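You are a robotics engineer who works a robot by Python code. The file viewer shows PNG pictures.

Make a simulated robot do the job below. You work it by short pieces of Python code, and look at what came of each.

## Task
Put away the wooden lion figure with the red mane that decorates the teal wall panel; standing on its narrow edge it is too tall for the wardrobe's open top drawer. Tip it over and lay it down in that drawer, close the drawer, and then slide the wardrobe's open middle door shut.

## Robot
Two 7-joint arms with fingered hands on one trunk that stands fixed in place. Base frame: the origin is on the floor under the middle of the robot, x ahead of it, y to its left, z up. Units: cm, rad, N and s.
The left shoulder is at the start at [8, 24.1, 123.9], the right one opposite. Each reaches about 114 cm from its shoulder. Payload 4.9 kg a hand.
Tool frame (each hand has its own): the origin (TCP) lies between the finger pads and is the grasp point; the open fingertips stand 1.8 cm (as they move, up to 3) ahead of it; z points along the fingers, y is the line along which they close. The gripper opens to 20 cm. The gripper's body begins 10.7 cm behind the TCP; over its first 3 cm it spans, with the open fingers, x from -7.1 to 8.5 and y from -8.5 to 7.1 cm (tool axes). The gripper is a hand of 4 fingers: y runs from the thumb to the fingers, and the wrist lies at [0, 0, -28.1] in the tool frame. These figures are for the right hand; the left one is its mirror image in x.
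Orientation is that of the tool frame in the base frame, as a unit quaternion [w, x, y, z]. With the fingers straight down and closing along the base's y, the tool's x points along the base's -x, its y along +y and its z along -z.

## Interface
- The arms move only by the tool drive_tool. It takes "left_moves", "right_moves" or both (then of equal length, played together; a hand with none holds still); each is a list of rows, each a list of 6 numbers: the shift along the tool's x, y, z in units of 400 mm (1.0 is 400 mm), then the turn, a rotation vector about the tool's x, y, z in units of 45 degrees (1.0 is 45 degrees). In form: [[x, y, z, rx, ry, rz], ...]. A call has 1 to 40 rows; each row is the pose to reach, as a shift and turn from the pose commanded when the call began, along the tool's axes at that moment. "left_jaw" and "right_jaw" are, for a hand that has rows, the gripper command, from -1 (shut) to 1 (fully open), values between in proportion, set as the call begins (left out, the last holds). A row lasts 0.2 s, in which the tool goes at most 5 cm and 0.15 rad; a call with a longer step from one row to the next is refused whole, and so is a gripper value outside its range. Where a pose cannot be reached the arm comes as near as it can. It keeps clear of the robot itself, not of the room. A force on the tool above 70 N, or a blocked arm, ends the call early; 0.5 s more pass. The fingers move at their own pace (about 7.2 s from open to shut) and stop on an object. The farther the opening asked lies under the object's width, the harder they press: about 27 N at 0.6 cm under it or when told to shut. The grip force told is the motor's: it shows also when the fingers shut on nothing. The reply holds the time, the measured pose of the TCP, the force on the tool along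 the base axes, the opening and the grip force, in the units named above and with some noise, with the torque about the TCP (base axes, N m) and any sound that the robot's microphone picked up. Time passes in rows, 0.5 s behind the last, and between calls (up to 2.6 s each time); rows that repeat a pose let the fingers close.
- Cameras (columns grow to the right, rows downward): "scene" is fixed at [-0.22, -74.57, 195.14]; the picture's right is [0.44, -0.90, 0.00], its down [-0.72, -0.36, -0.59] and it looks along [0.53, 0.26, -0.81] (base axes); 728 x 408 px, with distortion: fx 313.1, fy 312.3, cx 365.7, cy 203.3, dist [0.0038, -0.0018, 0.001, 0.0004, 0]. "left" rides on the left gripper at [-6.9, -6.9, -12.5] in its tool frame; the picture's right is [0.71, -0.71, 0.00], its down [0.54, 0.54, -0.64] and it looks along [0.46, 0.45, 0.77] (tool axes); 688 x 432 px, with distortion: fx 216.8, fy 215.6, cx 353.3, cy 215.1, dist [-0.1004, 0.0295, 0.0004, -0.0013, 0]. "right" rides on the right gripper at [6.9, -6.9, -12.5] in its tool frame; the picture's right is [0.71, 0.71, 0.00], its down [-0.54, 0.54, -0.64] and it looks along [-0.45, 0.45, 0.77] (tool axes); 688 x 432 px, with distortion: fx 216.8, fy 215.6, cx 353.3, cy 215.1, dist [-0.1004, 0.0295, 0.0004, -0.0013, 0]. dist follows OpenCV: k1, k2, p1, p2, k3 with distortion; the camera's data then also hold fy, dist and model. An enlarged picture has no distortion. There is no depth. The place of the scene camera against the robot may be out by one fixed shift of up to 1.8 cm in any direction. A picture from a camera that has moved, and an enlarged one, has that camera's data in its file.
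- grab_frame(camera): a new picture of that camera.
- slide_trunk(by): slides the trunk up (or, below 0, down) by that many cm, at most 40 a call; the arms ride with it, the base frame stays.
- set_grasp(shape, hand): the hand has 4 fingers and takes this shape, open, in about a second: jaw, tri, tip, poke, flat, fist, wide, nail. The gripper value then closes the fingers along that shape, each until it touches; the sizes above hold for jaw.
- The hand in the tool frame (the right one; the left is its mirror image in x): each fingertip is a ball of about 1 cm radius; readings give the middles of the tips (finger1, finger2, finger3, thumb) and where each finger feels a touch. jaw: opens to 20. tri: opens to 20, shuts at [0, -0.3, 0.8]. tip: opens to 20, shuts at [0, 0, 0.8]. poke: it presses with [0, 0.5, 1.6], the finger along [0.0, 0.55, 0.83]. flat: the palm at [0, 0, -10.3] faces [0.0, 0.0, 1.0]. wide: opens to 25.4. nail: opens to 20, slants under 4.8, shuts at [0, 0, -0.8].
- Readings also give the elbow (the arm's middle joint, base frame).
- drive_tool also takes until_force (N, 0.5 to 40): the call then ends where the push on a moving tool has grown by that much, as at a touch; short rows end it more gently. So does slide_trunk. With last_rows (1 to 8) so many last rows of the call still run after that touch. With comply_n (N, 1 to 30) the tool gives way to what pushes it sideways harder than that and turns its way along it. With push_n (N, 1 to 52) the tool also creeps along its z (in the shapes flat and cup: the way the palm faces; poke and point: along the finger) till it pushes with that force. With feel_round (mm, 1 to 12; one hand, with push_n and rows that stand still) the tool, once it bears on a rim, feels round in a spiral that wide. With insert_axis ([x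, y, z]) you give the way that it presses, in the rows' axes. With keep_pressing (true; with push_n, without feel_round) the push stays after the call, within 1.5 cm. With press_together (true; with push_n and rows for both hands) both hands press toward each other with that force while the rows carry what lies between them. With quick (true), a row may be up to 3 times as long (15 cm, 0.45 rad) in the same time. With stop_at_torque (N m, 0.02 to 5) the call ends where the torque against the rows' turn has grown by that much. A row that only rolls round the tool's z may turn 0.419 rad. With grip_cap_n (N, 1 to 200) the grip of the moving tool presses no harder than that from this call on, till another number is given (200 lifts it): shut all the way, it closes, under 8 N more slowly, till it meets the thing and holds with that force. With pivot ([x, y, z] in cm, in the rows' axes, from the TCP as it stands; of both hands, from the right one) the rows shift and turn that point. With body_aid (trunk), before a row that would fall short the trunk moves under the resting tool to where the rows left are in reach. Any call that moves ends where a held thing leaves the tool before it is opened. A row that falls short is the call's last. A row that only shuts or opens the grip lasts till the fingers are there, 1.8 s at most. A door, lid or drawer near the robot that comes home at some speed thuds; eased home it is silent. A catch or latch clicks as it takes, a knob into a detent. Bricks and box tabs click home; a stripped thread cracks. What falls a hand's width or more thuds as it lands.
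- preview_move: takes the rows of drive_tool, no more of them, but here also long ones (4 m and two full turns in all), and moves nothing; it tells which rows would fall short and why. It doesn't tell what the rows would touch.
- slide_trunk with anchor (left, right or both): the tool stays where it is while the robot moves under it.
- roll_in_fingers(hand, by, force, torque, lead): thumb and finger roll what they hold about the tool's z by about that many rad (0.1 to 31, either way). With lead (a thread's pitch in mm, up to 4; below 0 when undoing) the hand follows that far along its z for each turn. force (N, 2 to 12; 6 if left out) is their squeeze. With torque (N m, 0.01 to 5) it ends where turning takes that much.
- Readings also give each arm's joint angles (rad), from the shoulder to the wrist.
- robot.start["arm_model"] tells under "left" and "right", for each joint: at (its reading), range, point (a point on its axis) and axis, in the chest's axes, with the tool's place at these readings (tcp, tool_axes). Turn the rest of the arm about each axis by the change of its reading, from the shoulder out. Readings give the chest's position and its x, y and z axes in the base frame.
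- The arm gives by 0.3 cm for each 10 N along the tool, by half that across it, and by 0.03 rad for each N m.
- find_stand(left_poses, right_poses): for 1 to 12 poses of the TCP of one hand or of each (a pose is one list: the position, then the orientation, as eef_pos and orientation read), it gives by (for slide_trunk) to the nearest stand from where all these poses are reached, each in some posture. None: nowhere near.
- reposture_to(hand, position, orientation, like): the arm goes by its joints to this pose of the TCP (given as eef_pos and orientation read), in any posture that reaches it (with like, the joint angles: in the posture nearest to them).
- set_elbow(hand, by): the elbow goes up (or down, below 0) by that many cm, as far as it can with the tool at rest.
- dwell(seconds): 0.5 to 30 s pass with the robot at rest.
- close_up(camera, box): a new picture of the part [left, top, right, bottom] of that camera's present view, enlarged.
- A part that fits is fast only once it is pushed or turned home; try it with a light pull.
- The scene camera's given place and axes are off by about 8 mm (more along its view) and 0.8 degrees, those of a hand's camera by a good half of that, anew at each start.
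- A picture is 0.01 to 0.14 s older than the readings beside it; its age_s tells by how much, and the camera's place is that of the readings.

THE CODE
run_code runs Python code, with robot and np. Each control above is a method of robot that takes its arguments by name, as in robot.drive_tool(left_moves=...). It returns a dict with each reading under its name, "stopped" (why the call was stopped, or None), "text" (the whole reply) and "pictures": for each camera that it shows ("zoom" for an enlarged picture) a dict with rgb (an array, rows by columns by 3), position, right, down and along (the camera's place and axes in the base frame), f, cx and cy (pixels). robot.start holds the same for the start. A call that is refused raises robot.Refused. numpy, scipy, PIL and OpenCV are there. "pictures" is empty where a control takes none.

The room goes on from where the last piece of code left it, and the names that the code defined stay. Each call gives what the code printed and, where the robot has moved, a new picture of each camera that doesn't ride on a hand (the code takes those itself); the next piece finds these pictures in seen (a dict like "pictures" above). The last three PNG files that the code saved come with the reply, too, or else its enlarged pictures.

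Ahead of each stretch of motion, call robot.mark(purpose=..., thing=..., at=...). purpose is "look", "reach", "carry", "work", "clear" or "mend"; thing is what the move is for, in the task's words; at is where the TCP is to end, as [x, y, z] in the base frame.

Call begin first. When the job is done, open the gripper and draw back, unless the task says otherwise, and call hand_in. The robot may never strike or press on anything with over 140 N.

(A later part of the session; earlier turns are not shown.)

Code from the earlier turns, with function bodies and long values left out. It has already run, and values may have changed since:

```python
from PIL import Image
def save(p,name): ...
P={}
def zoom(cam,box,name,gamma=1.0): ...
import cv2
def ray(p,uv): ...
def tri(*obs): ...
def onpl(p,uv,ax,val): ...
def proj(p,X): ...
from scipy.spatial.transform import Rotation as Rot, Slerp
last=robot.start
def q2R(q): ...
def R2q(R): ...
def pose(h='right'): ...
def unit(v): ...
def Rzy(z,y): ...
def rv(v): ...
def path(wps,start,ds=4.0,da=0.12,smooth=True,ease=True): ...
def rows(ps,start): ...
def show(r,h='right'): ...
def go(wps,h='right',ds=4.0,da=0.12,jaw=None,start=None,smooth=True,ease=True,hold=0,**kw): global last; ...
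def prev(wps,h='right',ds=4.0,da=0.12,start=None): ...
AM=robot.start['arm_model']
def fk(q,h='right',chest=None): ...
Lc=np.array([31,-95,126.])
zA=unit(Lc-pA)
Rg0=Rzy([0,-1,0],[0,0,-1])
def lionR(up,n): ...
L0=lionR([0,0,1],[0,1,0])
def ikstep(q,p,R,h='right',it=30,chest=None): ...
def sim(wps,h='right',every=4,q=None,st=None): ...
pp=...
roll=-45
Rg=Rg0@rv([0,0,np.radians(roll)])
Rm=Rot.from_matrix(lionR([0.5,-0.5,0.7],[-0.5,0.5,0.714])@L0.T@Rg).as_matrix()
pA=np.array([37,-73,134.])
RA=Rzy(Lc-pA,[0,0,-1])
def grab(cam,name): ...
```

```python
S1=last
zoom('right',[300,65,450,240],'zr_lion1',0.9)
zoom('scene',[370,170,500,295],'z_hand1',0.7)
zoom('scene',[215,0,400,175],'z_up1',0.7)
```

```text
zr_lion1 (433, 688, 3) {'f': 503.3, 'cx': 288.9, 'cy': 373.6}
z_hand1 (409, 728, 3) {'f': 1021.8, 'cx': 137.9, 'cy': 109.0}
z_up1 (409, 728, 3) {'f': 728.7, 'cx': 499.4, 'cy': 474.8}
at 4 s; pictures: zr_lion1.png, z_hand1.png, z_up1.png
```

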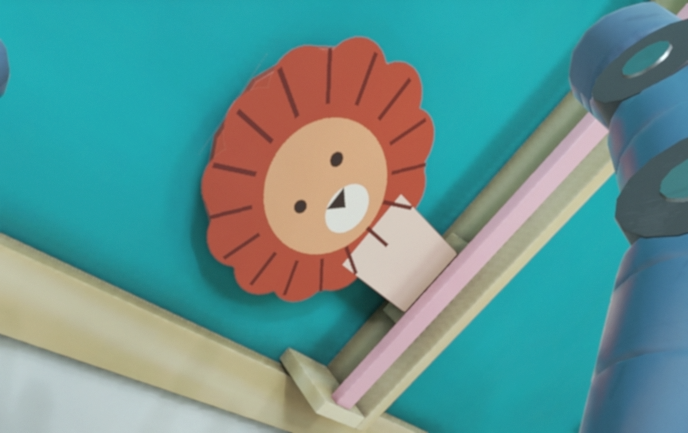

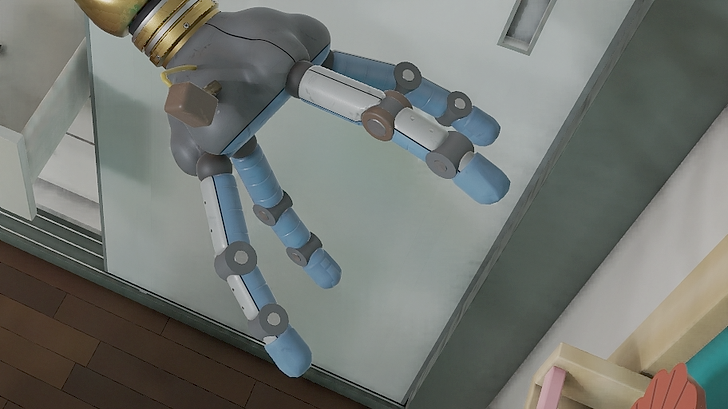

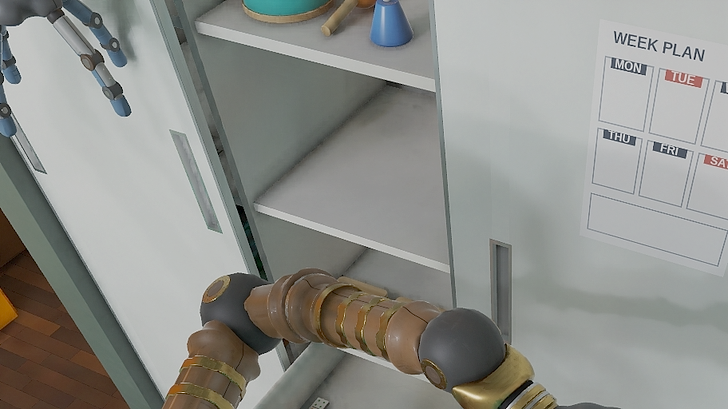

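```python
from scipy.optimize import least_squares
def camof(n): return 'right' if n.startswith(('zr','r')) else 'left' if n.startswith(('zl_','l')) else 'scene'
CORR={c:np.zeros(6) for c in('scene','left','right')}
def C(n,corr=None):
    p=dict(P[n]);c=(corr or CORR)[camof(n)]
    M=np.column_stack([p['right'],p['down'],p['along']]);p['position']=np.array(p['position'])+M@c[:3]
    M=M@rv(c[3:]);p['right'],p['down'],p['along']=M.T;return p
PTS={'FL':[('z_dr1',(168,180)),('zr_dr1',(522,323)),('zl_dr1',(293,357))],
'dom4':[('z_dr1',(300,158)),('zr_dr1',(369,329)),('zl_dr1',(162,38))],
'dom8':[('z_dr1',(264,203)),('zr_dr1',(422,290)),('zl_dr1',(251,175))],
'dom7':[('zr_dr1',(397,262)),('zl_dr1',(322,90))],
'dom1':[('z_dr1',(414,203)),('zr_dr1',(283,246))],
'eyeP':[('z_lion3',(397,151)),('zr_lion1',(300,206))],
'eyeM':[('z_lion3',(381,228)),('zr_lion1',(336,159))],
'nose':[('z_lion3',(364,208)),('zr_lion1',(344,206))],
'bodyP':[('z_lion3',(352,164)),('zr_lion1',(343,264))],
'bodyM':[('z_lion3',(313,293)),('zr_lion1',(401,195))],
'whisk':[('z_lion3',(323,234)),('zr_lion1',(386,245))],
'ledgeend':[('z_lion1',(300,33)),('zr_lion1',(318,413))]}
KN=[]
def tips(S,h): return np.array(S[h+'_eef_pos'])+np.array(S[h+'_fingertips'])@q2R(S[h+'_orientation']).T
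for X,uv in zip(tips(S1,'right'),[(293,358),(326,273),(484,129),(490,184)]):KN.append((X,'z_hand1',uv))
for X,uv in zip(tips(S1,'left'),[(118,59),(13,76),(6,128),(122,108)]):KN.append((X,'z_up1',uv))
for X,n,uv in KN:print(X,proj(n,X),uv)
def BA():
    names=list(PTS);x0=np.r_[np.zeros(18),np.concatenate([tri(*PTS[k])[0] for k in names])]
    def res(x):
        cr={'scene':x[:6],'left':x[6:12],'right':x[12:18]};r=[]
        r+=list(x[:3]/1.2)+list(x[3:6]/0.01)
        for o in(6,12): r+=list(x[o:o+3]/0.35)+list(x[o+3:o+6]/0.006)
        cache={}
        def cc(n):
            if n not in cache:cache[n]=C(n,cr)
            return cache[n]
        for i,k in enumerate(names):
            for n,uv in PTS[k]: r+=list((proj(cc(n),x[18+3*i:21+3*i])-uv)/P[n]['f']/0.0025)
        for X,n,uv in KN:r+=list((proj(cc(n),X)-uv)/P[n]['f']/0.003)
        return np.array(r)
    s=least_squares(res,x0,loss='soft_l1');x=s.x
    CORR.update({'scene':x[:6],'left':x[6:12],'right':x[12:18]})
    print('cost',s.cost,'maxres',np.abs(s.fun).max());
    for c in CORR:print(c,CORR[c][:3],np.degrees(CORR[c][3:]))
    X={k:x[18+3*i:21+3*i] for i,k in enumerate(names)}
    for k in X:print(k,X[k])
    return X
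X=BA()
```

```text
[ 26.18 -71.19 133.49] [274.79 361.96] (293, 358)
[ 37.66 -70.58 123.21] [308.08 283.58] (326, 273)
[ 47.26 -76.95 133.54] [456.57 147.  ] (484, 129)
[ 35.77 -77.59 143.91] [457.4  198.25] (490, 184)
[ 81.54  34.03 137.66] [121.43  78.4 ] (118, 59)
[ 70.54  44.99 137.59] [18.86 94.32] (13, 76)
[ 59.55  33.96 137.65] [ 13.8  144.35] (6, 128)
[ 70.5   22.92 137.67] [125.03 126.44] (122, 108)
cost 7.881255571168183 maxres 2.5690869753466883
scene [-0.13  0.52  3.08] [-0.51 -0.55  0.21]
left [0.01 0.   0.  ] [-0.    0.01  0.02]
right [-0.02  0.08 -0.14] [-0.02 -0.02  0.05]
FL [62.9  21.25 75.73]
dom4 [81.99 15.69 62.91]
dom8 [71.92 15.68 62.96]
dom7 [71.83  9.16 62.79]
dom1 [81.91 -4.86 63.15]
eyeP [ 34.  -94.4 122.3]
eyeM [ 29.91 -94.41 122.27]
nose [ 31.93 -94.42 119.05]
bodyP [ 35.47 -94.36 115.39]
bodyM [ 28.37 -94.3  115.25]
whisk [ 32.04 -94.36 112.95]
ledgeend [ 47.2  -90.   110.01]
at 4 s; pictures: none, as the robot has not moved
```

```python
def projN(p,X):
    v=X-p['position'];x=v@p['right'];y=v@p['down'];z=v@p['along'];x=x/z;y=y/z
    if p.get('dist') is not None:
        k1,k2,p1,p2,k3=p['dist'];r2=x*x+y*y;s=1+k1*r2+k2*r2*r2
        x,y=x*s+2*p1*x*y+p2*(r2+2*x*x),y*s+p1*(r2+2*y*y)+2*p2*x*y
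    return p['f']*x+p['cx'],p.get('fy',p['f'])*y+p['cy']
def rect(n,ax,val,ua,ur,va,vr,out,s=20,g=2,gamma=0.8):
    p=C(n);us=np.linspace(*ur,int(abs(ur[1]-ur[0])*s));vs=np.linspace(*vr,int(abs(vr[1]-vr[0])*s))
    U,V=np.meshgrid(us,vs);Xw=np.zeros(U.shape+(3,));Xw[...,ax]=val;Xw[...,ua]=U;Xw[...,va]=V
    a,b=projN(p,Xw);im=cv2.remap((255*(np.asarray(p['rgb'])/255.)**gamma).astype(np.uint8),a.astype(np.float32),b.astype(np.float32),cv2.INTER_CUBIC)
    o=im.copy()
    for u in range(int(min(ur)),int(max(ur))+1):
        if u%g==0:
            c=int(abs(u-ur[0])*s);cv2.line(o,(c,0),(c,im.shape[0]),(255,255,0),1);cv2.putText(im,str(u),(c+1,12),0,0.38,(0,0,255),1)
    for v in range(int(min(vr)),int(max(vr))+1):
        if v%g==0:
            c=int(abs(v-vr[0])*s);cv2.line(o,(0,c),(im.shape[1],c),(255,255,0),1);cv2.putText(im,str(v),(1,c-2),0,0.38,(0,0,255),1)
    im=cv2.addWeighted(im,0.78,o,0.22,0);Image.fromarray(im).save(out);return im
rect('zr_lion1',1,-94.5,0,(46,18),2,(134,100),'a.png')
rect('z_lion3',1,-94.5,0,(46,18),2,(134,100),'b.png')
rect('z_dr1',2,62.4,1,(26,-32),0,(116,58),'c.png',s=12,g=4)
c=C('z_lion3')
a=onpl(c,(266,323),1,-94.4);b=onpl(c,(291,211),1,-94.4);print(a,b)
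print([onpl(c,uv,2,a[2]) for uv in [(270,181),(229,336),(298,368),(275,329),(328,380)]])
```

```text
[ 28.53 -94.4  105.51] [ 35.68 -94.4  104.95]
[array([ 36.66, -92.7 , 105.51]), array([ 26.89, -92.65, 105.51]), array([ 26.98, -96.6 , 105.51]), array([ 28.44, -94.94, 105.51]), array([ 27.12, -98.27, 105.51])]
at 4 s; pictures: a.png, b.png, c.png
```

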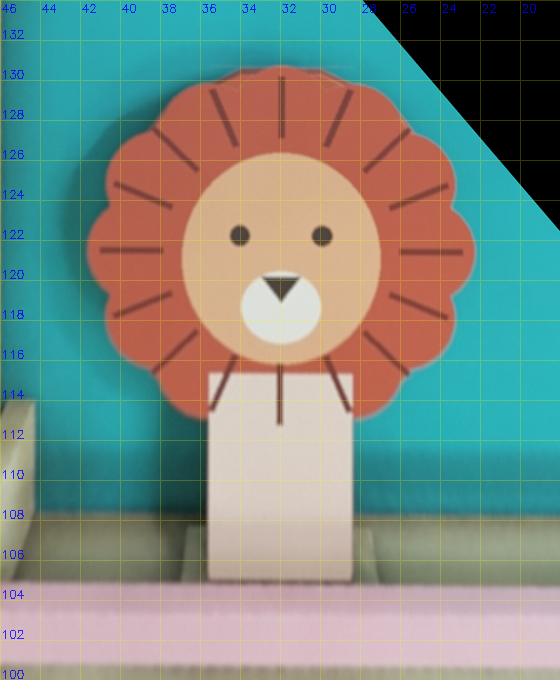

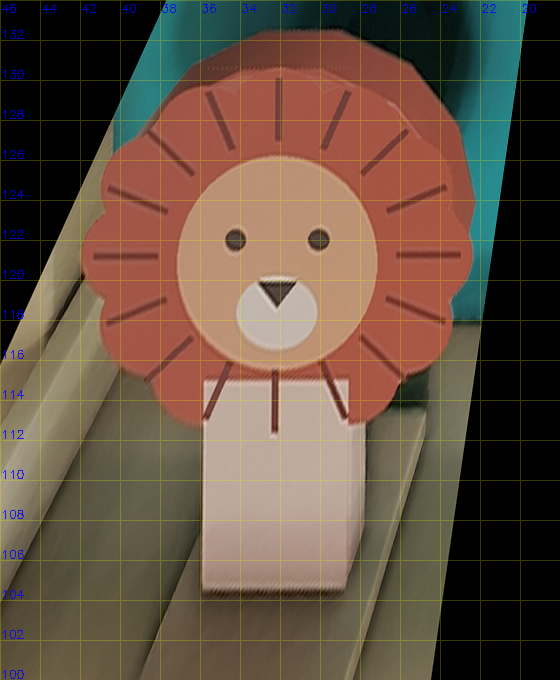

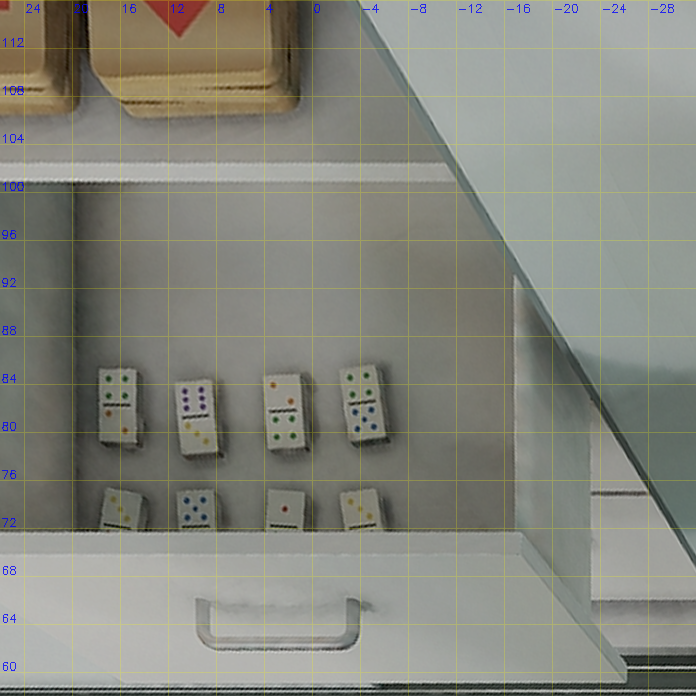

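```python
Lc=np.array([32,-95,121.4])
Rg=Rg0@rv([0,0,np.radians(135)])
Rm=Rot.from_matrix(lionR([0.5,-0.5,0.7],[-0.5,0.5,0.714])@L0.T@Rg).as_matrix()
Rp=lionR([0,1,0],[0,0,1])@L0.T@Rg;pp=[77.5,-2.1]
W=[([32,-84,121.4],Rg),([32,-94.5,121.4],Rg),([32,-94,131],Rg),([37,-83,131],Rg),([58,-58,116],Rm),([70,-10,92],Rp),(pp+[82],Rp),(pp+[64.5],Rp)]
prev(W,ds=8,da=0.25)
prev(W[:1],da=0.14)
c=C('z_up1')
a=onpl(c,(254,203),1,21);print('shelf2',a,onpl(c,(386,84),2,a[2]))
print('shelf1 top/bot',onpl(C('z_dr1'),(266,35),1,21),onpl(C('z_dr1'),(268,44),1,21))
print('rail end',tri((C('z_lion1'),(291,58)),(C('zr_lion1'),(343,403))))
print(Rp)
```

```text
33 every row is in reach
right fingertips at the last pose, as now bent (base frame): [[70.0, -9.6, 63.9], [69.9, 5.9, 63.9], [85.4, 5.8, 63.9], [85.4, -9.7, 64.0]]
18 every row is in reach
right fingertips at the last pose, as now bent (base frame): [[39.8, -84.6, 113.9], [39.8, -84.6, 129.4], [24.3, -84.6, 129.3], [24.3, -84.6, 113.8]]
shelf2 [ 87.62  21.   112.18] [135.92  22.03 112.18]
shelf1 top/bot [87.67 21.   81.41] [87.51 21.   79.79]
rail end (array([ 45.5 , -90.08, 108.41]), array([0.35, 0.35]))
[[-0.71 -0.71  0.  ]
 [-0.71  0.71  0.  ]
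 [ 0.    0.   -1.  ]]
at 4 s; pictures: scene
```

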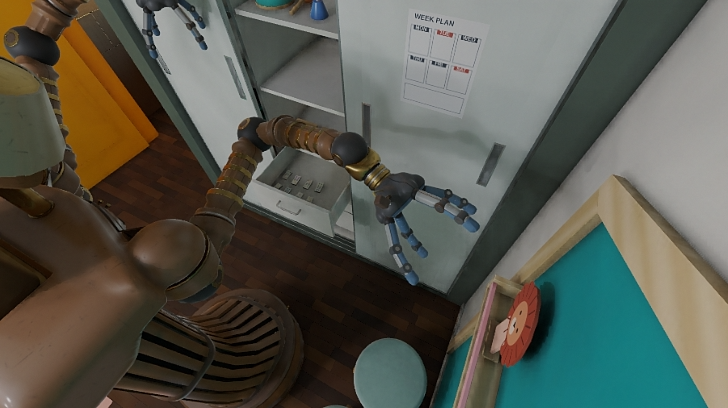

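```python
robot.mark(purpose='reach',thing='wooden lion figure',at=[32,-86,121.4])
last=robot.set_grasp(shape='wide',hand='right');show(last)
go([([32,-86,121.4],Rg)],da=0.145,jaw=0.76)
S2=last
grab('right','r2');zoom('right',[215,15,495,260],'zr_lion2',0.9)
```

```text
t 4.4 stopped None
{'eef_pos': [36.88, -73.33, 133.8], 'orientation': [-0.077, 0.107, 0.808, -0.574], 'force': [-0.4, -0.4, 0.0], 'ft_torque': [0.0, 0.01, 0.0], 'grip_width': 25.12, 'grip_force': 0.0, 'shape': 'wide', 'fingertips': [[13.81, 0.04, -0.92], [-0.04, 13.69, -0.92], [-13.8, -0.02, -0.89], [0.03, -13.7, -1.2]], 'joint angles': [-0.394, 1.599, 1.084, 2.196, 1.297, 0.71, -0.044], 'elbow': [50.74, -10.4, 127.18]}
{'trunk travel left (down, up)': [-25.7, 58.3], 'chest position': [0.66, 0.26, 124.08]}
t 9.1 stopped None
{'eef_pos': [32.07, -85.85, 121.49], 'orientation': [0.653, 0.655, 0.269, -0.269], 'force': [-0.6, 0.1, 0.2], 'ft_torque': [0.04, 0.01, 0.03], 'grip_width': 22.04, 'grip_force': 0.1, 'shape': 'wide', 'fingertips': [[12.11, -0.03, 0.05], [0.06, 12.14, 0.04], [-12.11, -0.01, 0.07], [0.03, -12.12, 0.14]], 'joint angles': [-0.12, 1.208, 1.442, 2.346, 2.864, 0.679, 1.36], 'elbow': [50.39, -23.05, 108.25], "joints allow a turn about the tool's z of": [1.571, -5.585]}
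{'trunk travel left (down, up)': [-25.7, 58.3], 'chest position': [0.57, 0.04, 123.88]}
zr_lion2 (433, 688, 3) {'f': 350.7, 'cx': 339.5, 'cy': 356.7}
at 9 s; pictures: scene, r2.png, zr_lion2.png
```

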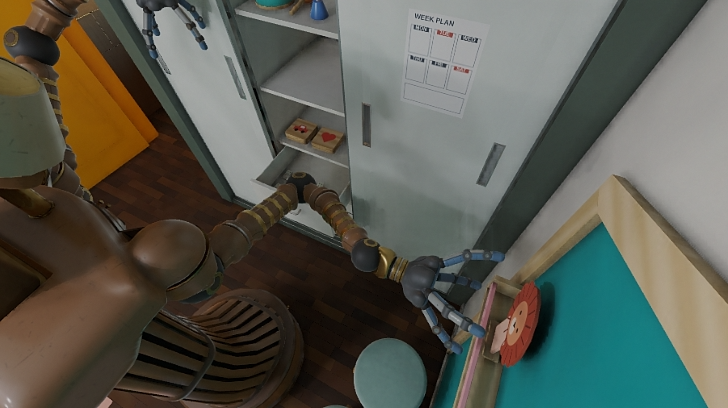

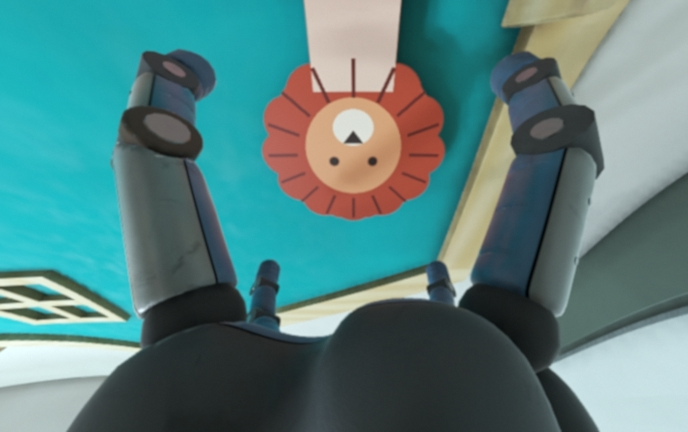

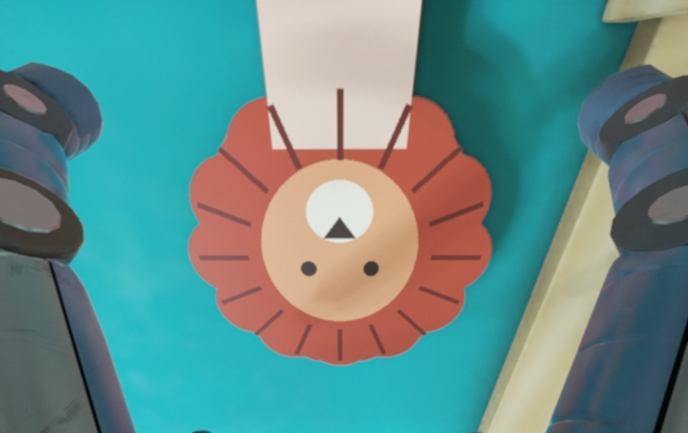

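```python
for k,uv in dict(eyeP=(371,268.5),eyeM=(309,268.5),nose=(340,217),bodyP=(408,149),bodyM=(272,149),whisk=(340,89)).items(): PTS[k].append(('zr_lion2',uv))
X=BA()
rect('zr_lion2',1,X['eyeP'][1]-0.1,0,(46,18),2,(134,106),'a.png')
zoom('scene',[400,235,560,375],'z_hand2',0.7)
zoom('scene',[340,90,400,160],'z_rec',0.8)
```

```text
cost 9.098349237418097 maxres 2.573743992426601
scene [-0.11  0.56  3.09] [-0.48 -0.55  0.19]
left [-0.02 -0.    0.01] [ 0.   -0.02 -0.01]
right [ 0.04  0.27 -0.01] [ 0.01 -0.02 -0.  ]
FL [62.97 21.3  75.78]
dom4 [82.05 15.75 62.97]
dom8 [71.99 15.74 63.01]
dom7 [71.9   9.23 62.89]
dom1 [82.08 -4.66 62.95]
eyeP [ 34.1  -94.49 122.05]
eyeM [ 30.02 -94.5  122.02]
nose [ 32.07 -94.55 118.74]
bodyP [ 35.67 -94.38 115.19]
bodyM [ 28.52 -94.26 115.12]
whisk [ 32.13 -94.46 112.65]
ledgeend [ 47.37 -90.06 109.72]
z_hand2 (409, 728, 3) {'f': 913.5, 'cx': 31.3, 'cy': -92.2}
z_rec (409, 728, 3) {'f': 1821.7, 'cx': 339.0, 'cy': 661.3}
at 9 s; pictures: a.png, z_hand2.png, z_rec.png
```

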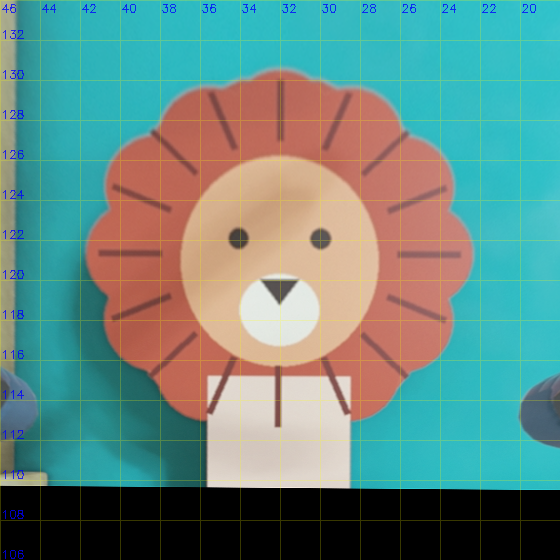

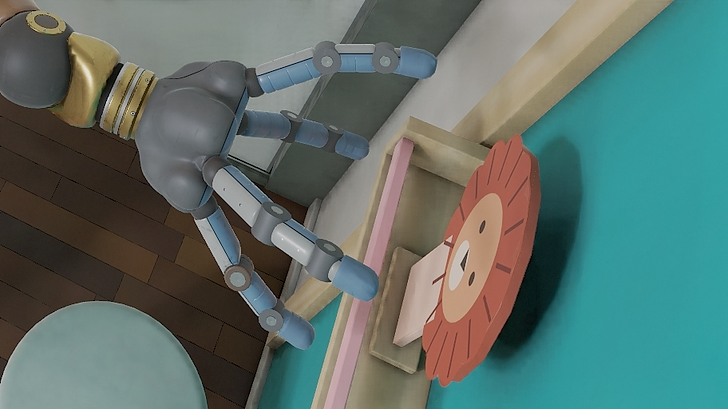

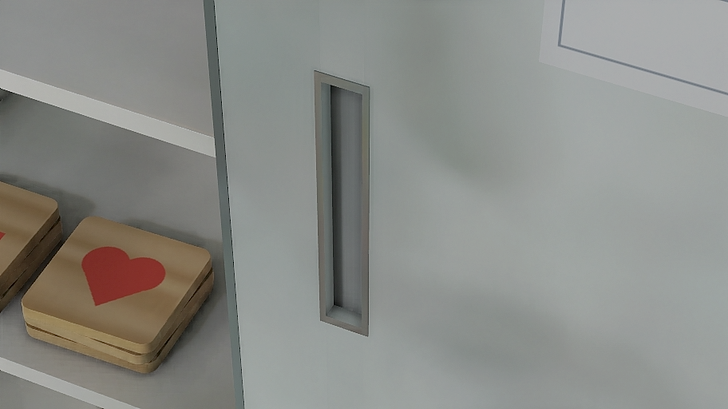

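```python
pG=np.array([32.05,-94.55,121.3])
robot.mark(purpose='reach',thing='wooden lion figure',at=pG.tolist())
go([(pG,Rg)],ds=1.5,until_force=6,start=(np.array([32,-86,121.4]),Rg))
grab('right','r3');zoom('scene',[440,250,570,380],'z_hand3',0.7)
```

```text
t 13.6 stopped None
{'eef_pos': [32.01, -94.35, 121.39], 'orientation': [0.653, 0.655, 0.269, -0.269], 'force': [-0.2, 0.2, -0.1], 'ft_torque': [0.02, -0.03, 0.02], 'grip_width': 22.04, 'grip_force': 0.1, 'shape': 'wide', 'fingertips': [[12.11, -0.03, 0.05], [0.06, 12.14, 0.04], [-12.11, -0.01, 0.07], [0.03, -12.12, 0.14]], 'joint angles': [0.115, 1.045, 1.271, 2.152, 2.768, 0.719, 1.635], 'elbow': [46.63, -32.66, 102.45], "joints allow a turn about the tool's z of": [1.571, -6.109]}
{'trunk travel left (down, up)': [-25.7, 58.3], 'chest position': [0.52, -0.09, 123.97]}
z_hand3 (409, 728, 3) {'f': 984.4, 'cx': -72.8, 'cy': -146.6}
at 14 s; pictures: scene, r3.png, z_hand3.png
```

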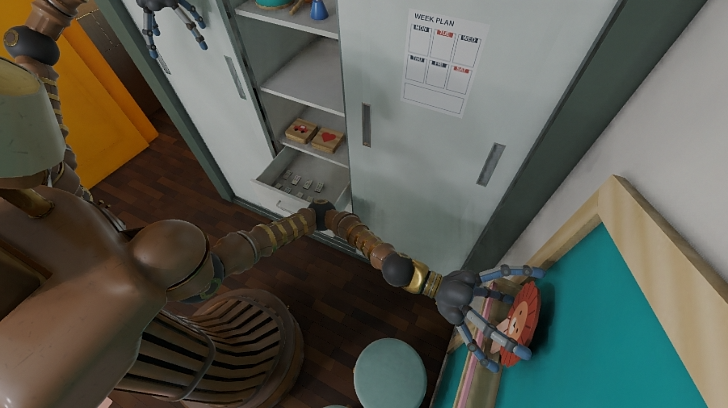

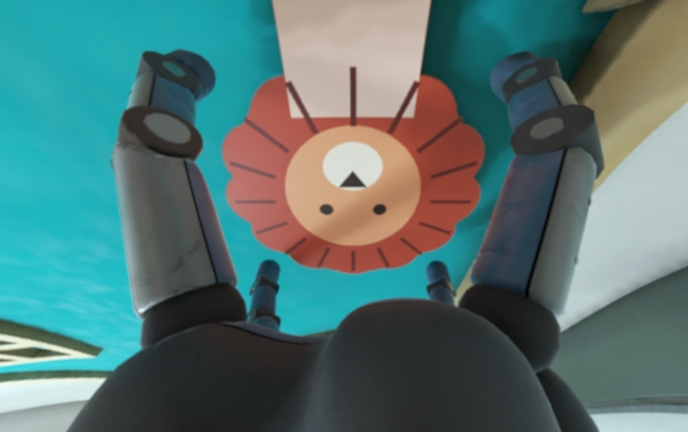

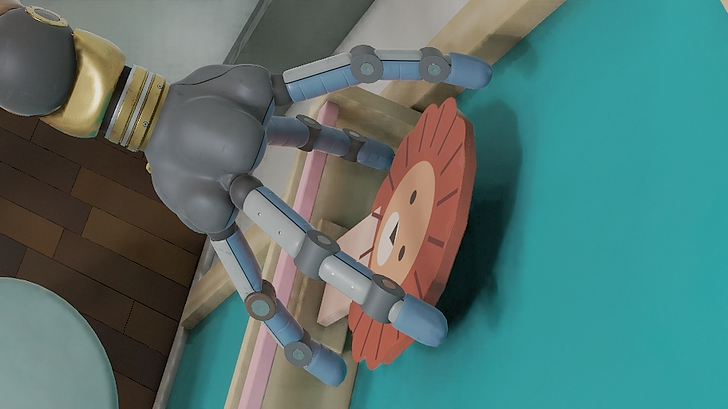

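```python
S3=last
for k,uv in dict(eyeP=(380,209),eyeM=(326,209),nose=(353,171.5),bodyP=(414.5,117.5),bodyM=(290,117.5),whisk=(353,67.5)).items(): PTS[k].append(('r3',uv))
X=BA()
p,R=pose()
for k in ('eyeP','eyeM','nose','bodyP','bodyM','whisk'):print(k,R.T@(X[k]-p))
print([proj(C('z_hand3'),x) for x in tips(last,'right')])
```

```text
cost 13.723848182851764 maxres 2.33983370044851
scene [-0.26  0.3   2.81] [-0.66 -0.48  0.2 ]
left [0.09 0.01 0.02] [-0.03  0.09  0.12]
right [-0.1   0.56 -0.22] [0.5  0.02 0.18]
FL [62.67 21.1  75.7 ]
dom4 [81.74 15.5  62.73]
dom8 [71.65 15.5  62.82]
dom7 [71.55  8.96 62.63]
dom1 [81.4  -5.35 63.67]
eyeP [ 34.07 -94.61 122.12]
eyeM [ 29.88 -94.61 122.08]
nose [ 31.99 -94.64 118.8 ]
bodyP [ 35.68 -94.55 115.15]
bodyM [ 28.35 -94.41 115.06]
whisk [ 32.06 -94.65 112.57]
ledgeend [ 47.39 -90.21 109.73]
eyeP [0.95 1.97 0.26]
eyeM [-2.   -1.01  0.26]
nose [ 1.81 -1.85  0.3 ]
bodyP [ 7.   -1.85  0.22]
bodyM [ 1.85 -7.07  0.08]
whisk [ 6.24 -6.24  0.32]
[array([380.35, 156.83]), array([474.26,  73.15]), array([427.4 , 324.16]), array([332.12, 368.01])]
at 14 s; pictures: none, as the robot has not moved
```

```python
robot.mark(purpose='reach',thing='wooden lion figure',at=[32.0,-94.75,121.4])
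last=robot.drive_tool(right_moves=[[0,0,0.4/40,0,0,0]]*9,right_jaw=-1,grip_cap_n=16);show(last)
grab('right','r4');zoom('scene',[440,250,570,380],'z_hand4',0.7)
```

```text
t 15.9 stopped None
{'eef_pos': [31.99, -94.68, 121.43], 'orientation': [0.653, 0.655, 0.269, -0.269], 'force': [1.0, 0.2, 1.4], 'mean force': [-0.01, -0.06, 0.14], 'ft_torque': [0.08, 0.01, 0.01], 'grip_width': 17.75, 'grip_force': 15.8, 'shape': 'wide', 'fingertips': [[9.7, 0.0, 0.82], [0.0, 9.71, 0.84], [-9.75, 0.08, 0.88], [-0.07, -9.74, 0.87]], 'touch': [[8.96, -0.02, 0.56], [0.05, 8.98, 0.46], [-9.04, 0.03, 0.65], [0.13, -9.22, 0.37]], 'joint angles': [0.124, 1.047, 1.269, 2.14, 2.77, 0.714, 1.635], 'elbow': [46.46, -32.94, 103.08], "joints allow a turn about the tool's z of": [1.571, -6.109]}
{'trunk travel left (down, up)': [-25.7, 58.3], 'chest position': [0.53, -0.1, 123.97]}
z_hand4 (409, 728, 3) {'f': 984.4, 'cx': -72.8, 'cy': -146.6}
at 16 s; pictures: scene, r4.png, z_hand4.png
```

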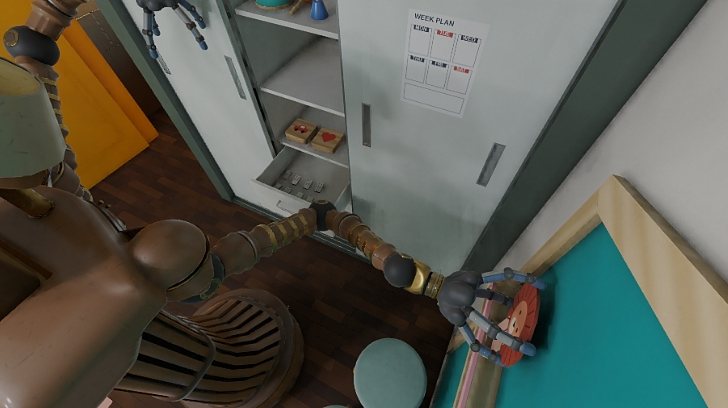

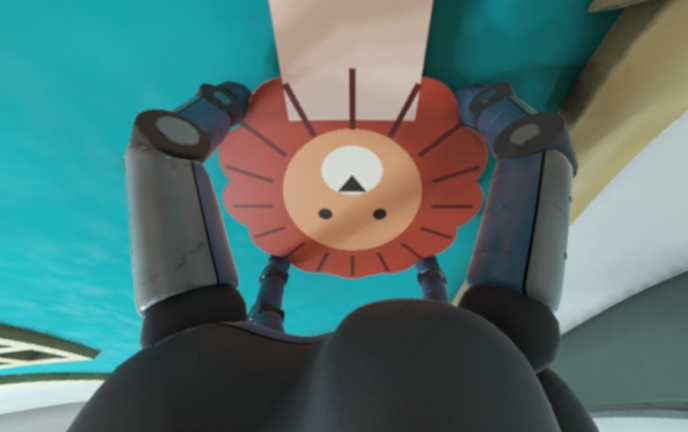

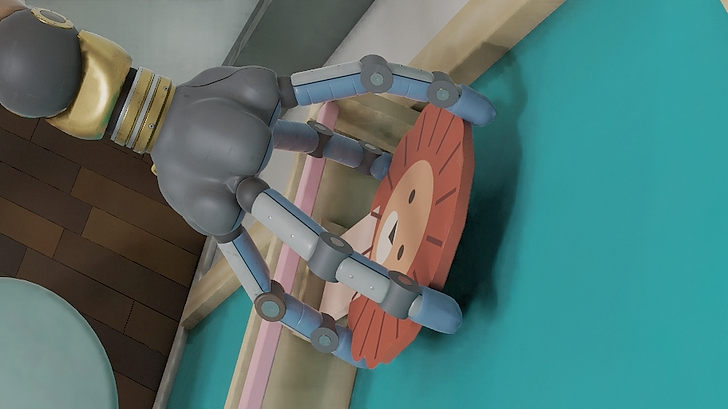

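```python
robot.mark(purpose='carry',thing='wooden lion figure',at=[35,-86,131.5])
go([([32,-94.5,126],Rg),([32,-94,130],Rg),([35,-86,131.5],Rg)],ds=2.2)
grab('right','r5');zoom('scene',[420,230,570,380],'z_hand5',0.7)
```

```text
t 18.3 stopped None
{'eef_pos': [35.12, -85.9, 131.55], 'orientation': [0.653, 0.652, 0.272, -0.272], 'force': [0.5, -0.3, -0.6], 'ft_torque': [0.01, -0.01, 0.02], 'grip_width': 17.48, 'grip_force': 16.1, 'shape': 'wide', 'fingertips': [[9.61, 0.05, 0.91], [0.04, 9.66, 0.88], [-9.69, -0.17, 0.77], [-0.07, -9.74, 0.87]], 'touch': [[8.91, -0.09, 0.59], [0.02, 9.03, 0.53], [-8.98, -0.03, 0.49], [0.14, -9.08, 0.41]], 'joint angles': [-0.037, 1.218, 1.14, 2.278, 2.487, 0.782, 1.62], 'elbow': [50.75, -26.47, 110.16], "joints allow a turn about the tool's z of": [2.094, -6.109]}
{'trunk travel left (down, up)': [-25.7, 58.3], 'chest position': [0.54, -0.09, 123.97]}
z_hand5 (409, 728, 3) {'f': 852.5, 'cx': 12.7, 'cy': -72.4}
at 18 s; pictures: scene, r5.png, z_hand5.png
```

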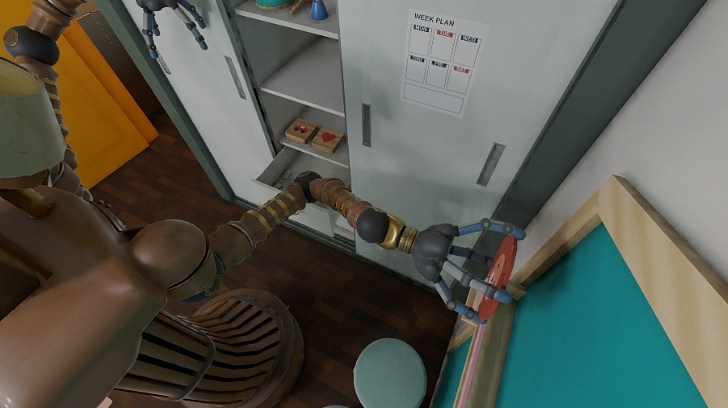

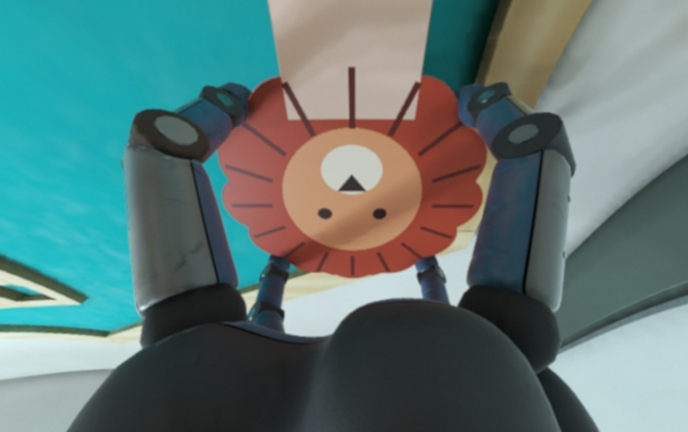

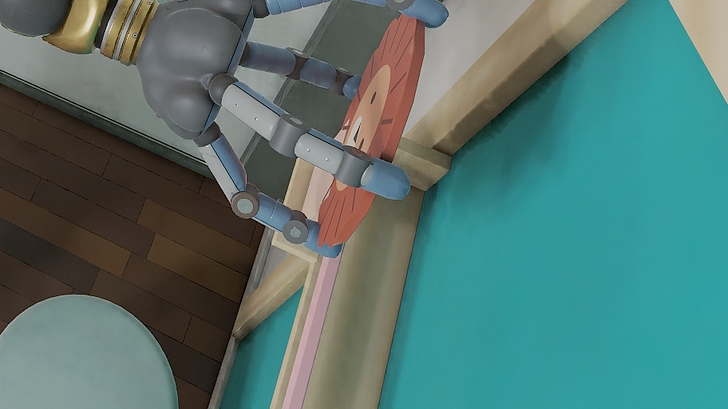

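```python
lp=np.array([[9.8*np.cos(a),-0.4,9.8*np.sin(a)] for a in np.linspace(0,2*np.pi,24)]+[[sx*5,sy*2,-17.5] for sx in(-1,1) for sy in (-1,1)])@Rg
W=[([56,-58,117],Rm),([68,-14,94],Rp),([73.5,-2.2,85],Rp)]
W=[([56,-56,116],Rm),([73,-2.2,86],Rp)]
ps=path(W,pose(),4.0,0.12)
for p,R in ps[::2]+[ps[-1]]:
    Q=lp@R.T+p;print(p,Q.min(0),Q.max(0),'wrist',p-28*R[:,2])
prev(W)
sim(W)
print(tri((C('z_rec'),(368,336)),(C('zr_dr0'),(131,201))),tri((C('z_rec'),(320,320)),(C('zr_dr0'),(158,223))),tri((C('z_rec'),(370,87)),(C('zr_dr0'),(68,329))),tri((C('z_rec'),(314,70)),(C('zr_dr0'),(111,355))))
```

```text
[ 36.34 -84.38 130.78] [ 26.63 -85.95 113.13] [ 46.15 -81.59 140.54] wrist [ 35.32 -56.42 131.78]
[ 41.18 -78.35 127.69] [ 31.6  -81.23 109.85] [ 50.86 -72.46 137.25] wrist [ 36.34 -51.28 132.93]
[ 45.79 -72.4  124.63] [ 36.55 -77.14 107.14] [ 55.25 -63.79 133.71] wrist [ 37.6  -47.36 134.1 ]
[ 49.97 -66.55 121.59] [ 39.73 -72.94 104.98] [ 59.14 -55.71 129.97] wrist [ 39.06 -44.59 135.1 ]
[ 53.55 -60.82 118.57] [ 41.62 -68.59 103.32] [ 62.41 -48.35 126.06] wrist [ 40.66 -42.86 135.75]
[ 56.34 -55.23 115.59] [ 42.71 -63.95 101.85] [ 64.96 -42.15 122.15] wrist [ 42.25 -41.61 135.58]
[ 58.79 -49.73 112.62] [ 43.39 -58.86  99.08] [ 67.24 -38.86 118.86] wrist [ 43.83 -38.47 133.44]
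[ 61.18 -44.28 109.67] [ 44.9  -53.71  96.68] [ 69.58 -35.17 115.5 ] wrist [ 45.95 -35.48 131.45]
[ 63.47 -38.9  106.74] [ 47.23 -48.49  94.62] [ 71.94 -29.46 112.08] wrist [ 48.58 -32.5  129.57]
[ 65.63 -33.59 103.82] [ 48.97 -43.28  92.86] [ 74.28 -23.96 108.54] wrist [ 51.66 -29.42 127.72]
[ 67.59 -28.34 100.91] [ 50.56 -40.59  91.32] [ 76.51 -18.65 105.  ] wrist [ 55.08 -26.11 125.87]
[ 69.32 -23.17  98.03] [ 52.86 -37.9   89.95] [ 78.53 -13.45 101.35] wrist [ 58.73 -22.48 123.94]
[ 70.77 -18.09  95.17] [ 55.81 -34.73  88.65] [80.24 -8.3  97.69] wrist [ 62.46 -18.46 121.9 ]
[ 71.89 -13.09  92.32] [ 59.27 -30.97  87.35] [81.54 -3.29 93.98] wrist [ 66.1  -13.98 119.7 ]
[72.65 -8.19 89.5 ] [ 62.96 -26.44  85.97] [82.35  1.6  90.96] wrist [ 69.46  -9.04 117.3 ]
[72.99 -3.39 86.7 ] [ 63.21 -21.14  84.42] [82.76  6.35 88.64] wrist [ 72.37  -3.62 114.69]
[73.  -2.2 86. ] [ 63.2 -19.7  84. ] [82.71  7.58 88.  ] wrist [ 73.   -2.2 114. ]
32 every row is in reach
right fingertips at the last pose, as now bent (base frame): [[66.4, -9.1, 85.2], [66.4, 4.4, 85.3], [80.1, 4.5, 85.3], [80.1, -9.3, 85.2]]
0 [ 36.97 -83.66 130.41] [-0.1   1.23  1.14  2.31  2.44  0.84  1.6 ] e0.000 elb [ 50.78 -23.65 110.5 ] wr [ 35.44 -55.67 131.96]
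4 [ 50.53 -65.81 121.2 ] [-0.44  1.36  1.12  2.4   2.13  1.3   1.47] e0.000 elb [ 49.47  -8.94 116.58] wr [ 39.18 -44.44 135.42]
8 [ 59.51 -48.12 111.75] [-0.68  1.36  1.2   2.38  2.06  1.59  1.22] e0.000 elb [ 44.72   0.26 116.3 ] wr [ 44.34 -37.73 132.96]
12 [ 66.6  -30.53 102.1 ] [-0.9   1.23  1.28  2.22  2.11  1.72  0.86] e0.000 elb [ 37.49   6.52 110.15] wr [ 53.64 -27.84 126.86]
16 [ 71.56 -13.06  92.26] [-1.    1.15  1.29  1.83  2.08  1.79  0.58] e0.000 elb [ 33.58   8.34 106.89] wr [ 66.09 -13.98 119.78]
19 [73.  -2.2 86. ] [-1.    1.13  1.26  1.47  2.05  1.81  0.44] e0.000 elb [ 33.55   8.01 106.23] wr [ 72.99  -2.2  114.07]
(array([ 80.53, -35.46, 106.13]), array([0.06, 0.06])) (array([ 80.39, -32.07, 106.33]), array([0.05, 0.05])) (array([ 80.66, -35.47, 125.92]), array([0.04, 0.04])) (array([ 79.93, -32.27, 126.59]), array([0.02, 0.02]))
at 18 s; pictures: scene
```

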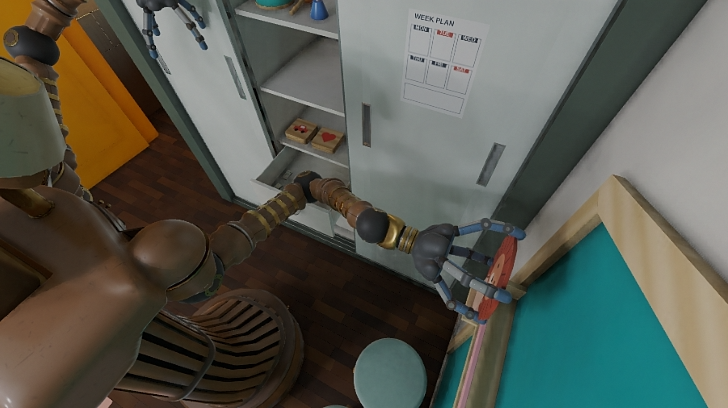

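```python
Rm2=Slerp([0,1],Rot.from_matrix([Rm,Rp]))(0.62).as_matrix()
W=[([55,-56,116],Rm),([65,-23,98],Rm2),([74.5,-2.2,83],Rp)]
r=prev(W)
assert 'every row is in reach' in r['text']
robot.mark(purpose='carry',thing='wooden lion figure',at=[74.5,-2.2,83])
go(W)
S6=last
grab('right','r6');zoom('scene',[240,110,380,245],'z_dr6',0.7)
```

```text
31 every row is in reach
right fingertips at the last pose, as now bent (base frame): [[67.9, -9.1, 82.2], [67.9, 4.4, 82.3], [81.7, 4.4, 82.3], [81.6, -9.3, 82.2]]
t 25.6 stopped None
{'eef_pos': [74.83, -2.42, 83.33], 'orientation': [0.002, -0.383, 0.924, -0.001], 'force': [0.2, 0.6, -0.3], 'ft_torque': [0.06, 0.01, -0.03], 'grip_width': 17.53, 'grip_force': 16.0, 'shape': 'wide', 'fingertips': [[9.62, -0.2, 0.94], [0.0, 9.68, 0.81], [-9.71, -0.18, 0.92], [-0.07, -9.74, 0.87]], 'touch': [[9.0, -0.24, 0.59], [-0.04, 8.87, 0.48], [-9.11, -0.1, 0.68], [0.11, -9.08, 0.34]], 'joint angles': [-0.988, 1.185, 1.365, 1.422, 1.991, 1.696, 0.417], 'elbow': [34.38, 8.71, 107.79], "joints allow a turn about the tool's z of": [2.618, -3.665]}
{'trunk travel left (down, up)': [-25.7, 58.3], 'chest position': [0.61, 0.22, 123.94]}
z_dr6 (409, 728, 3) {'f': 944.5, 'cx': 531.9, 'cy': 282.4}
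at 26 s; pictures: scene, r6.png, z_dr6.png
```

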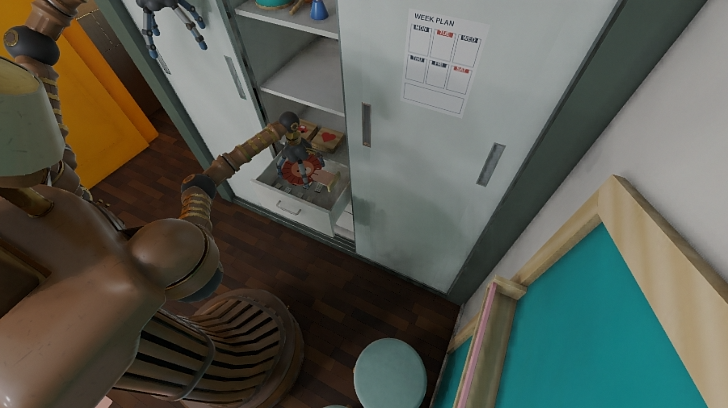

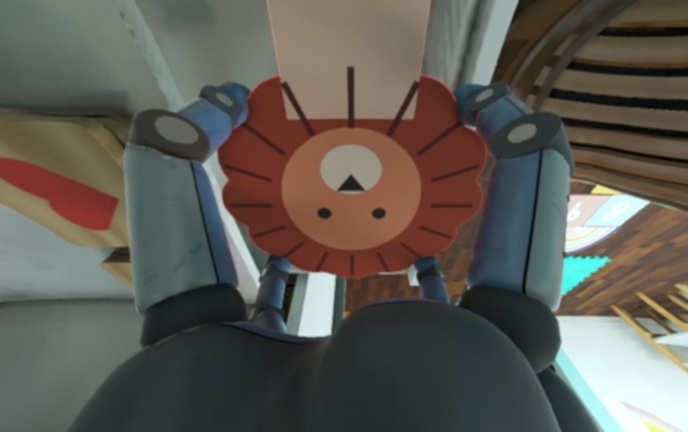

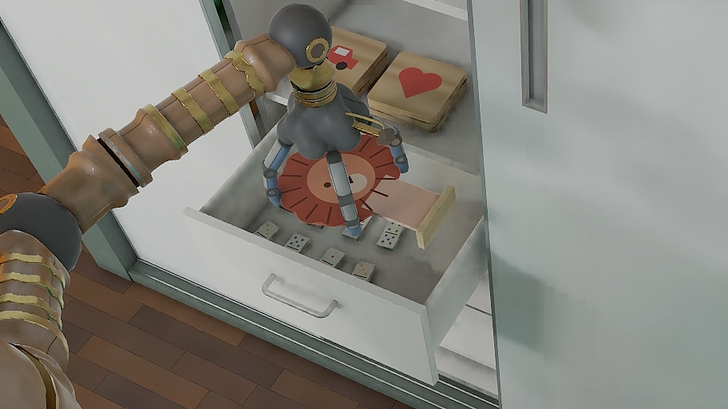

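```python
zoom('scene',[275,140,345,205],'z_dr7',0.7)
p,R=pose()
c=C('r6')
for nm,uv,z in [('outer',(519,2),75.7),('outer',(495,76),75.7),('inner',(492,2),75.7),('inner',(472,80),75.7),('in wall',(471,2),74.5),('shelf top edge',(222,205),81.4),('shelf bot edge',(243,205),79.8),('shelf',(128,50),81.4),('shelf',(145,50),79.8)]: print(nm,onpl(c,uv,2,z))
E=[onpl(c,uv,2,p[2]) for uv in[(379,213),(324,213),(351,174),(351,67),(414,119.5),(287,119.5)]]
for e in E:print(e,proj(C('z_dr7'),e))
print([proj(C('z_dr7'),x) for x in lp[-4:]@R.T+p])
c=C('z_dr1')
for n,uv in [('FL',(168,180)),('FL in',(174,173)),('FR',(447,297)),('FR in',(454,288))]: print(n,onpl(c,uv,2,75.7))
for uv in[(452,284),(521,184)]:print(onpl(c,uv,2,75),onpl(c,uv,2,74))
c=C('zr_dr1')
for uv in[(180,210),(298,93)]:print('right wall',onpl(c,uv,2,75),onpl(c,uv,2,74))
rect('zr_dr1',2,62.8,1,(26,-26),0,(96,62),'c.png',s=14,g=2)
```

```text
z_dr7 (409, 728, 3) {'f': 1961.5, 'cx': 712.9, 'cy': 398.0}
outer [ 63.16 -14.79  75.7 ]
outer [ 63.04 -10.3   75.7 ]
inner [ 65.08 -14.8   75.7 ]
inner [64.94 -9.92 75.7 ]
in wall [ 66.09 -14.95  74.5 ]
shelf top edge [86.58 -0.92 81.4 ]
shelf bot edge [85.68  0.29 79.8 ]
shelf [ 87.85 -12.1   81.4 ]
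shelf [ 88.18 -12.12  79.8 ]
[73.01 -1.55 83.33] [285.86 194.08]
[77.23 -1.55 83.33] [317.12 156.01]
[75.13 -4.93 83.33] [339.93 189.71]
[ 75.07 -11.14  83.33] [411.13 218.1 ]
[71.46 -8.53 83.33] [354.47 240.16]
[78.79 -8.54 83.33] [407.43 172.41]
[array([549.48, 230.88]), array([545.11, 195.26]), array([481.55, 327.34]), array([475.41, 292.68])]
FL [62.52 20.91 75.7 ]
FL in [63.88 20.96 75.7 ]
FR [ 62.68 -23.26  75.7 ]
FR in [ 64.26 -23.37  75.7 ]
[ 65.07 -22.53  75.  ] [ 65.61 -22.09  74.  ]
[ 83.59 -22.68  75.  ] [ 84.3  -22.24  74.  ]
right wall [ 83.79 -22.37  75.  ] [ 84.15 -22.12  74.  ]
right wall [ 64.88 -22.14  75.  ] [ 64.99 -21.9   74.  ]
at 26 s; pictures: z_dr7.png, c.png
```

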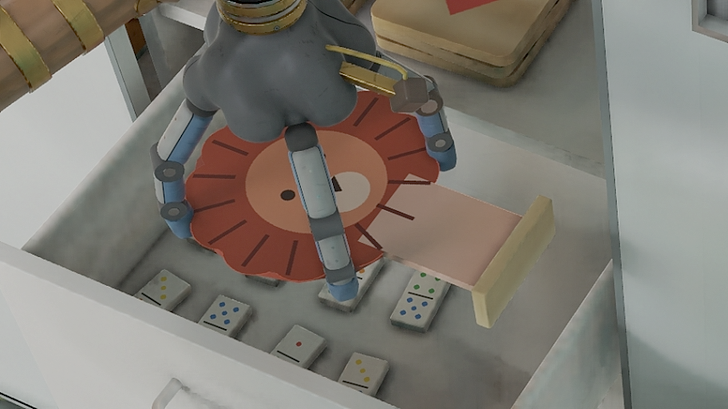

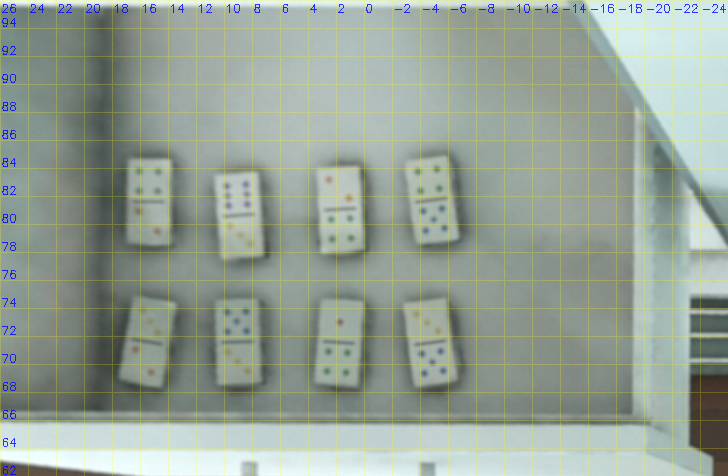

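```python
robot.mark(purpose='carry',thing='wooden lion figure',at=[77.1,-1.3,63.8])
Rp1=rv([-np.radians(1.0),0,0])@Rp
st=pose()
ps=path([([75.2,-1.7,79],Rp1),([76.5,-1.3,76],Rp1),([77.1,-1.3,72],Rp1),([77.1,-1.3,65.6],Rp1)],st,1.2,0.1)+[(np.array([77.1,-1.3,z]),Rp1) for z in np.arange(65.4,62.5,-0.2)]
last=robot.drive_tool(right_moves=rows(ps,st),until_force=2.5);show(last);print(last['text'][:300])
grab('right','r7');zoom('scene',[260,140,350,225],'z_dr8',0.7)
```

```text
t 36.0 stopped stopped in row 30 (right hand): the force on the tool changed by as much as was asked; the commanded pose now lies on the row's line, as far along as the tool got
{'eef_pos': [77.13, -1.18, 63.1], 'orientation': [-0.004, -0.383, 0.924, -0.009], 'force': [-0.1, 0.2, -1.1], 'ft_torque': [0.04, 0.04, 0.03], 'grip_width': 17.48, 'grip_force': 15.7, 'shape': 'wide', 'fingertips': [[9.63, -0.26, 0.94], [-0.03, 9.47, 0.8], [-9.69, -0.17, 0.89], [0.02, -9.84, 0.73]], 'touch': [[9.07, -0.27, 0.58], [-0.01, 8.86, 0.53], [-9.14, -0.22, 0.51], [0.11, -9.21, 0.3]], 'joint angles': [-0.853, 1.03, 1.449, 1.005, 2.077, 1.375, 0.62], 'elbow': [36.65, 2.27, 101.52], "joints allow a turn about the tool's z of": [2.443, -3.84]}
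{'trunk travel left (down, up)': [-25.7, 58.3], 'chest position': [0.63, 0.21, 123.95], 'stopped in row 30 (right hand)': "the force on the tool changed by as much as was asked; the commanded pose now lies on the row's line, as far along as the tool got"}
time: 36.0
left_eef_pos: [70.54, 34.01, 138.44]
left_orientation: [-0.002, 0.0, 1.0, -0.002]
left_force: [0.9, 0.5, 0.6]
left_ft_torque: [-0.01, -0.02, 0.01]
left_grip_width: 19.96
left_grip_force: 0.1
left_shape: jaw
left_fingertips: [[-11.03, 0.06, 0.76], [-0.03, 11.02, 0.83], [10.96, -0.01, 0.85]
z_dr8 (409, 728, 3) {'f': 1500.9, 'cx': 654.9, 'cy': 304.5}
at 36 s; pictures: scene, r7.png, z_dr8.png
```

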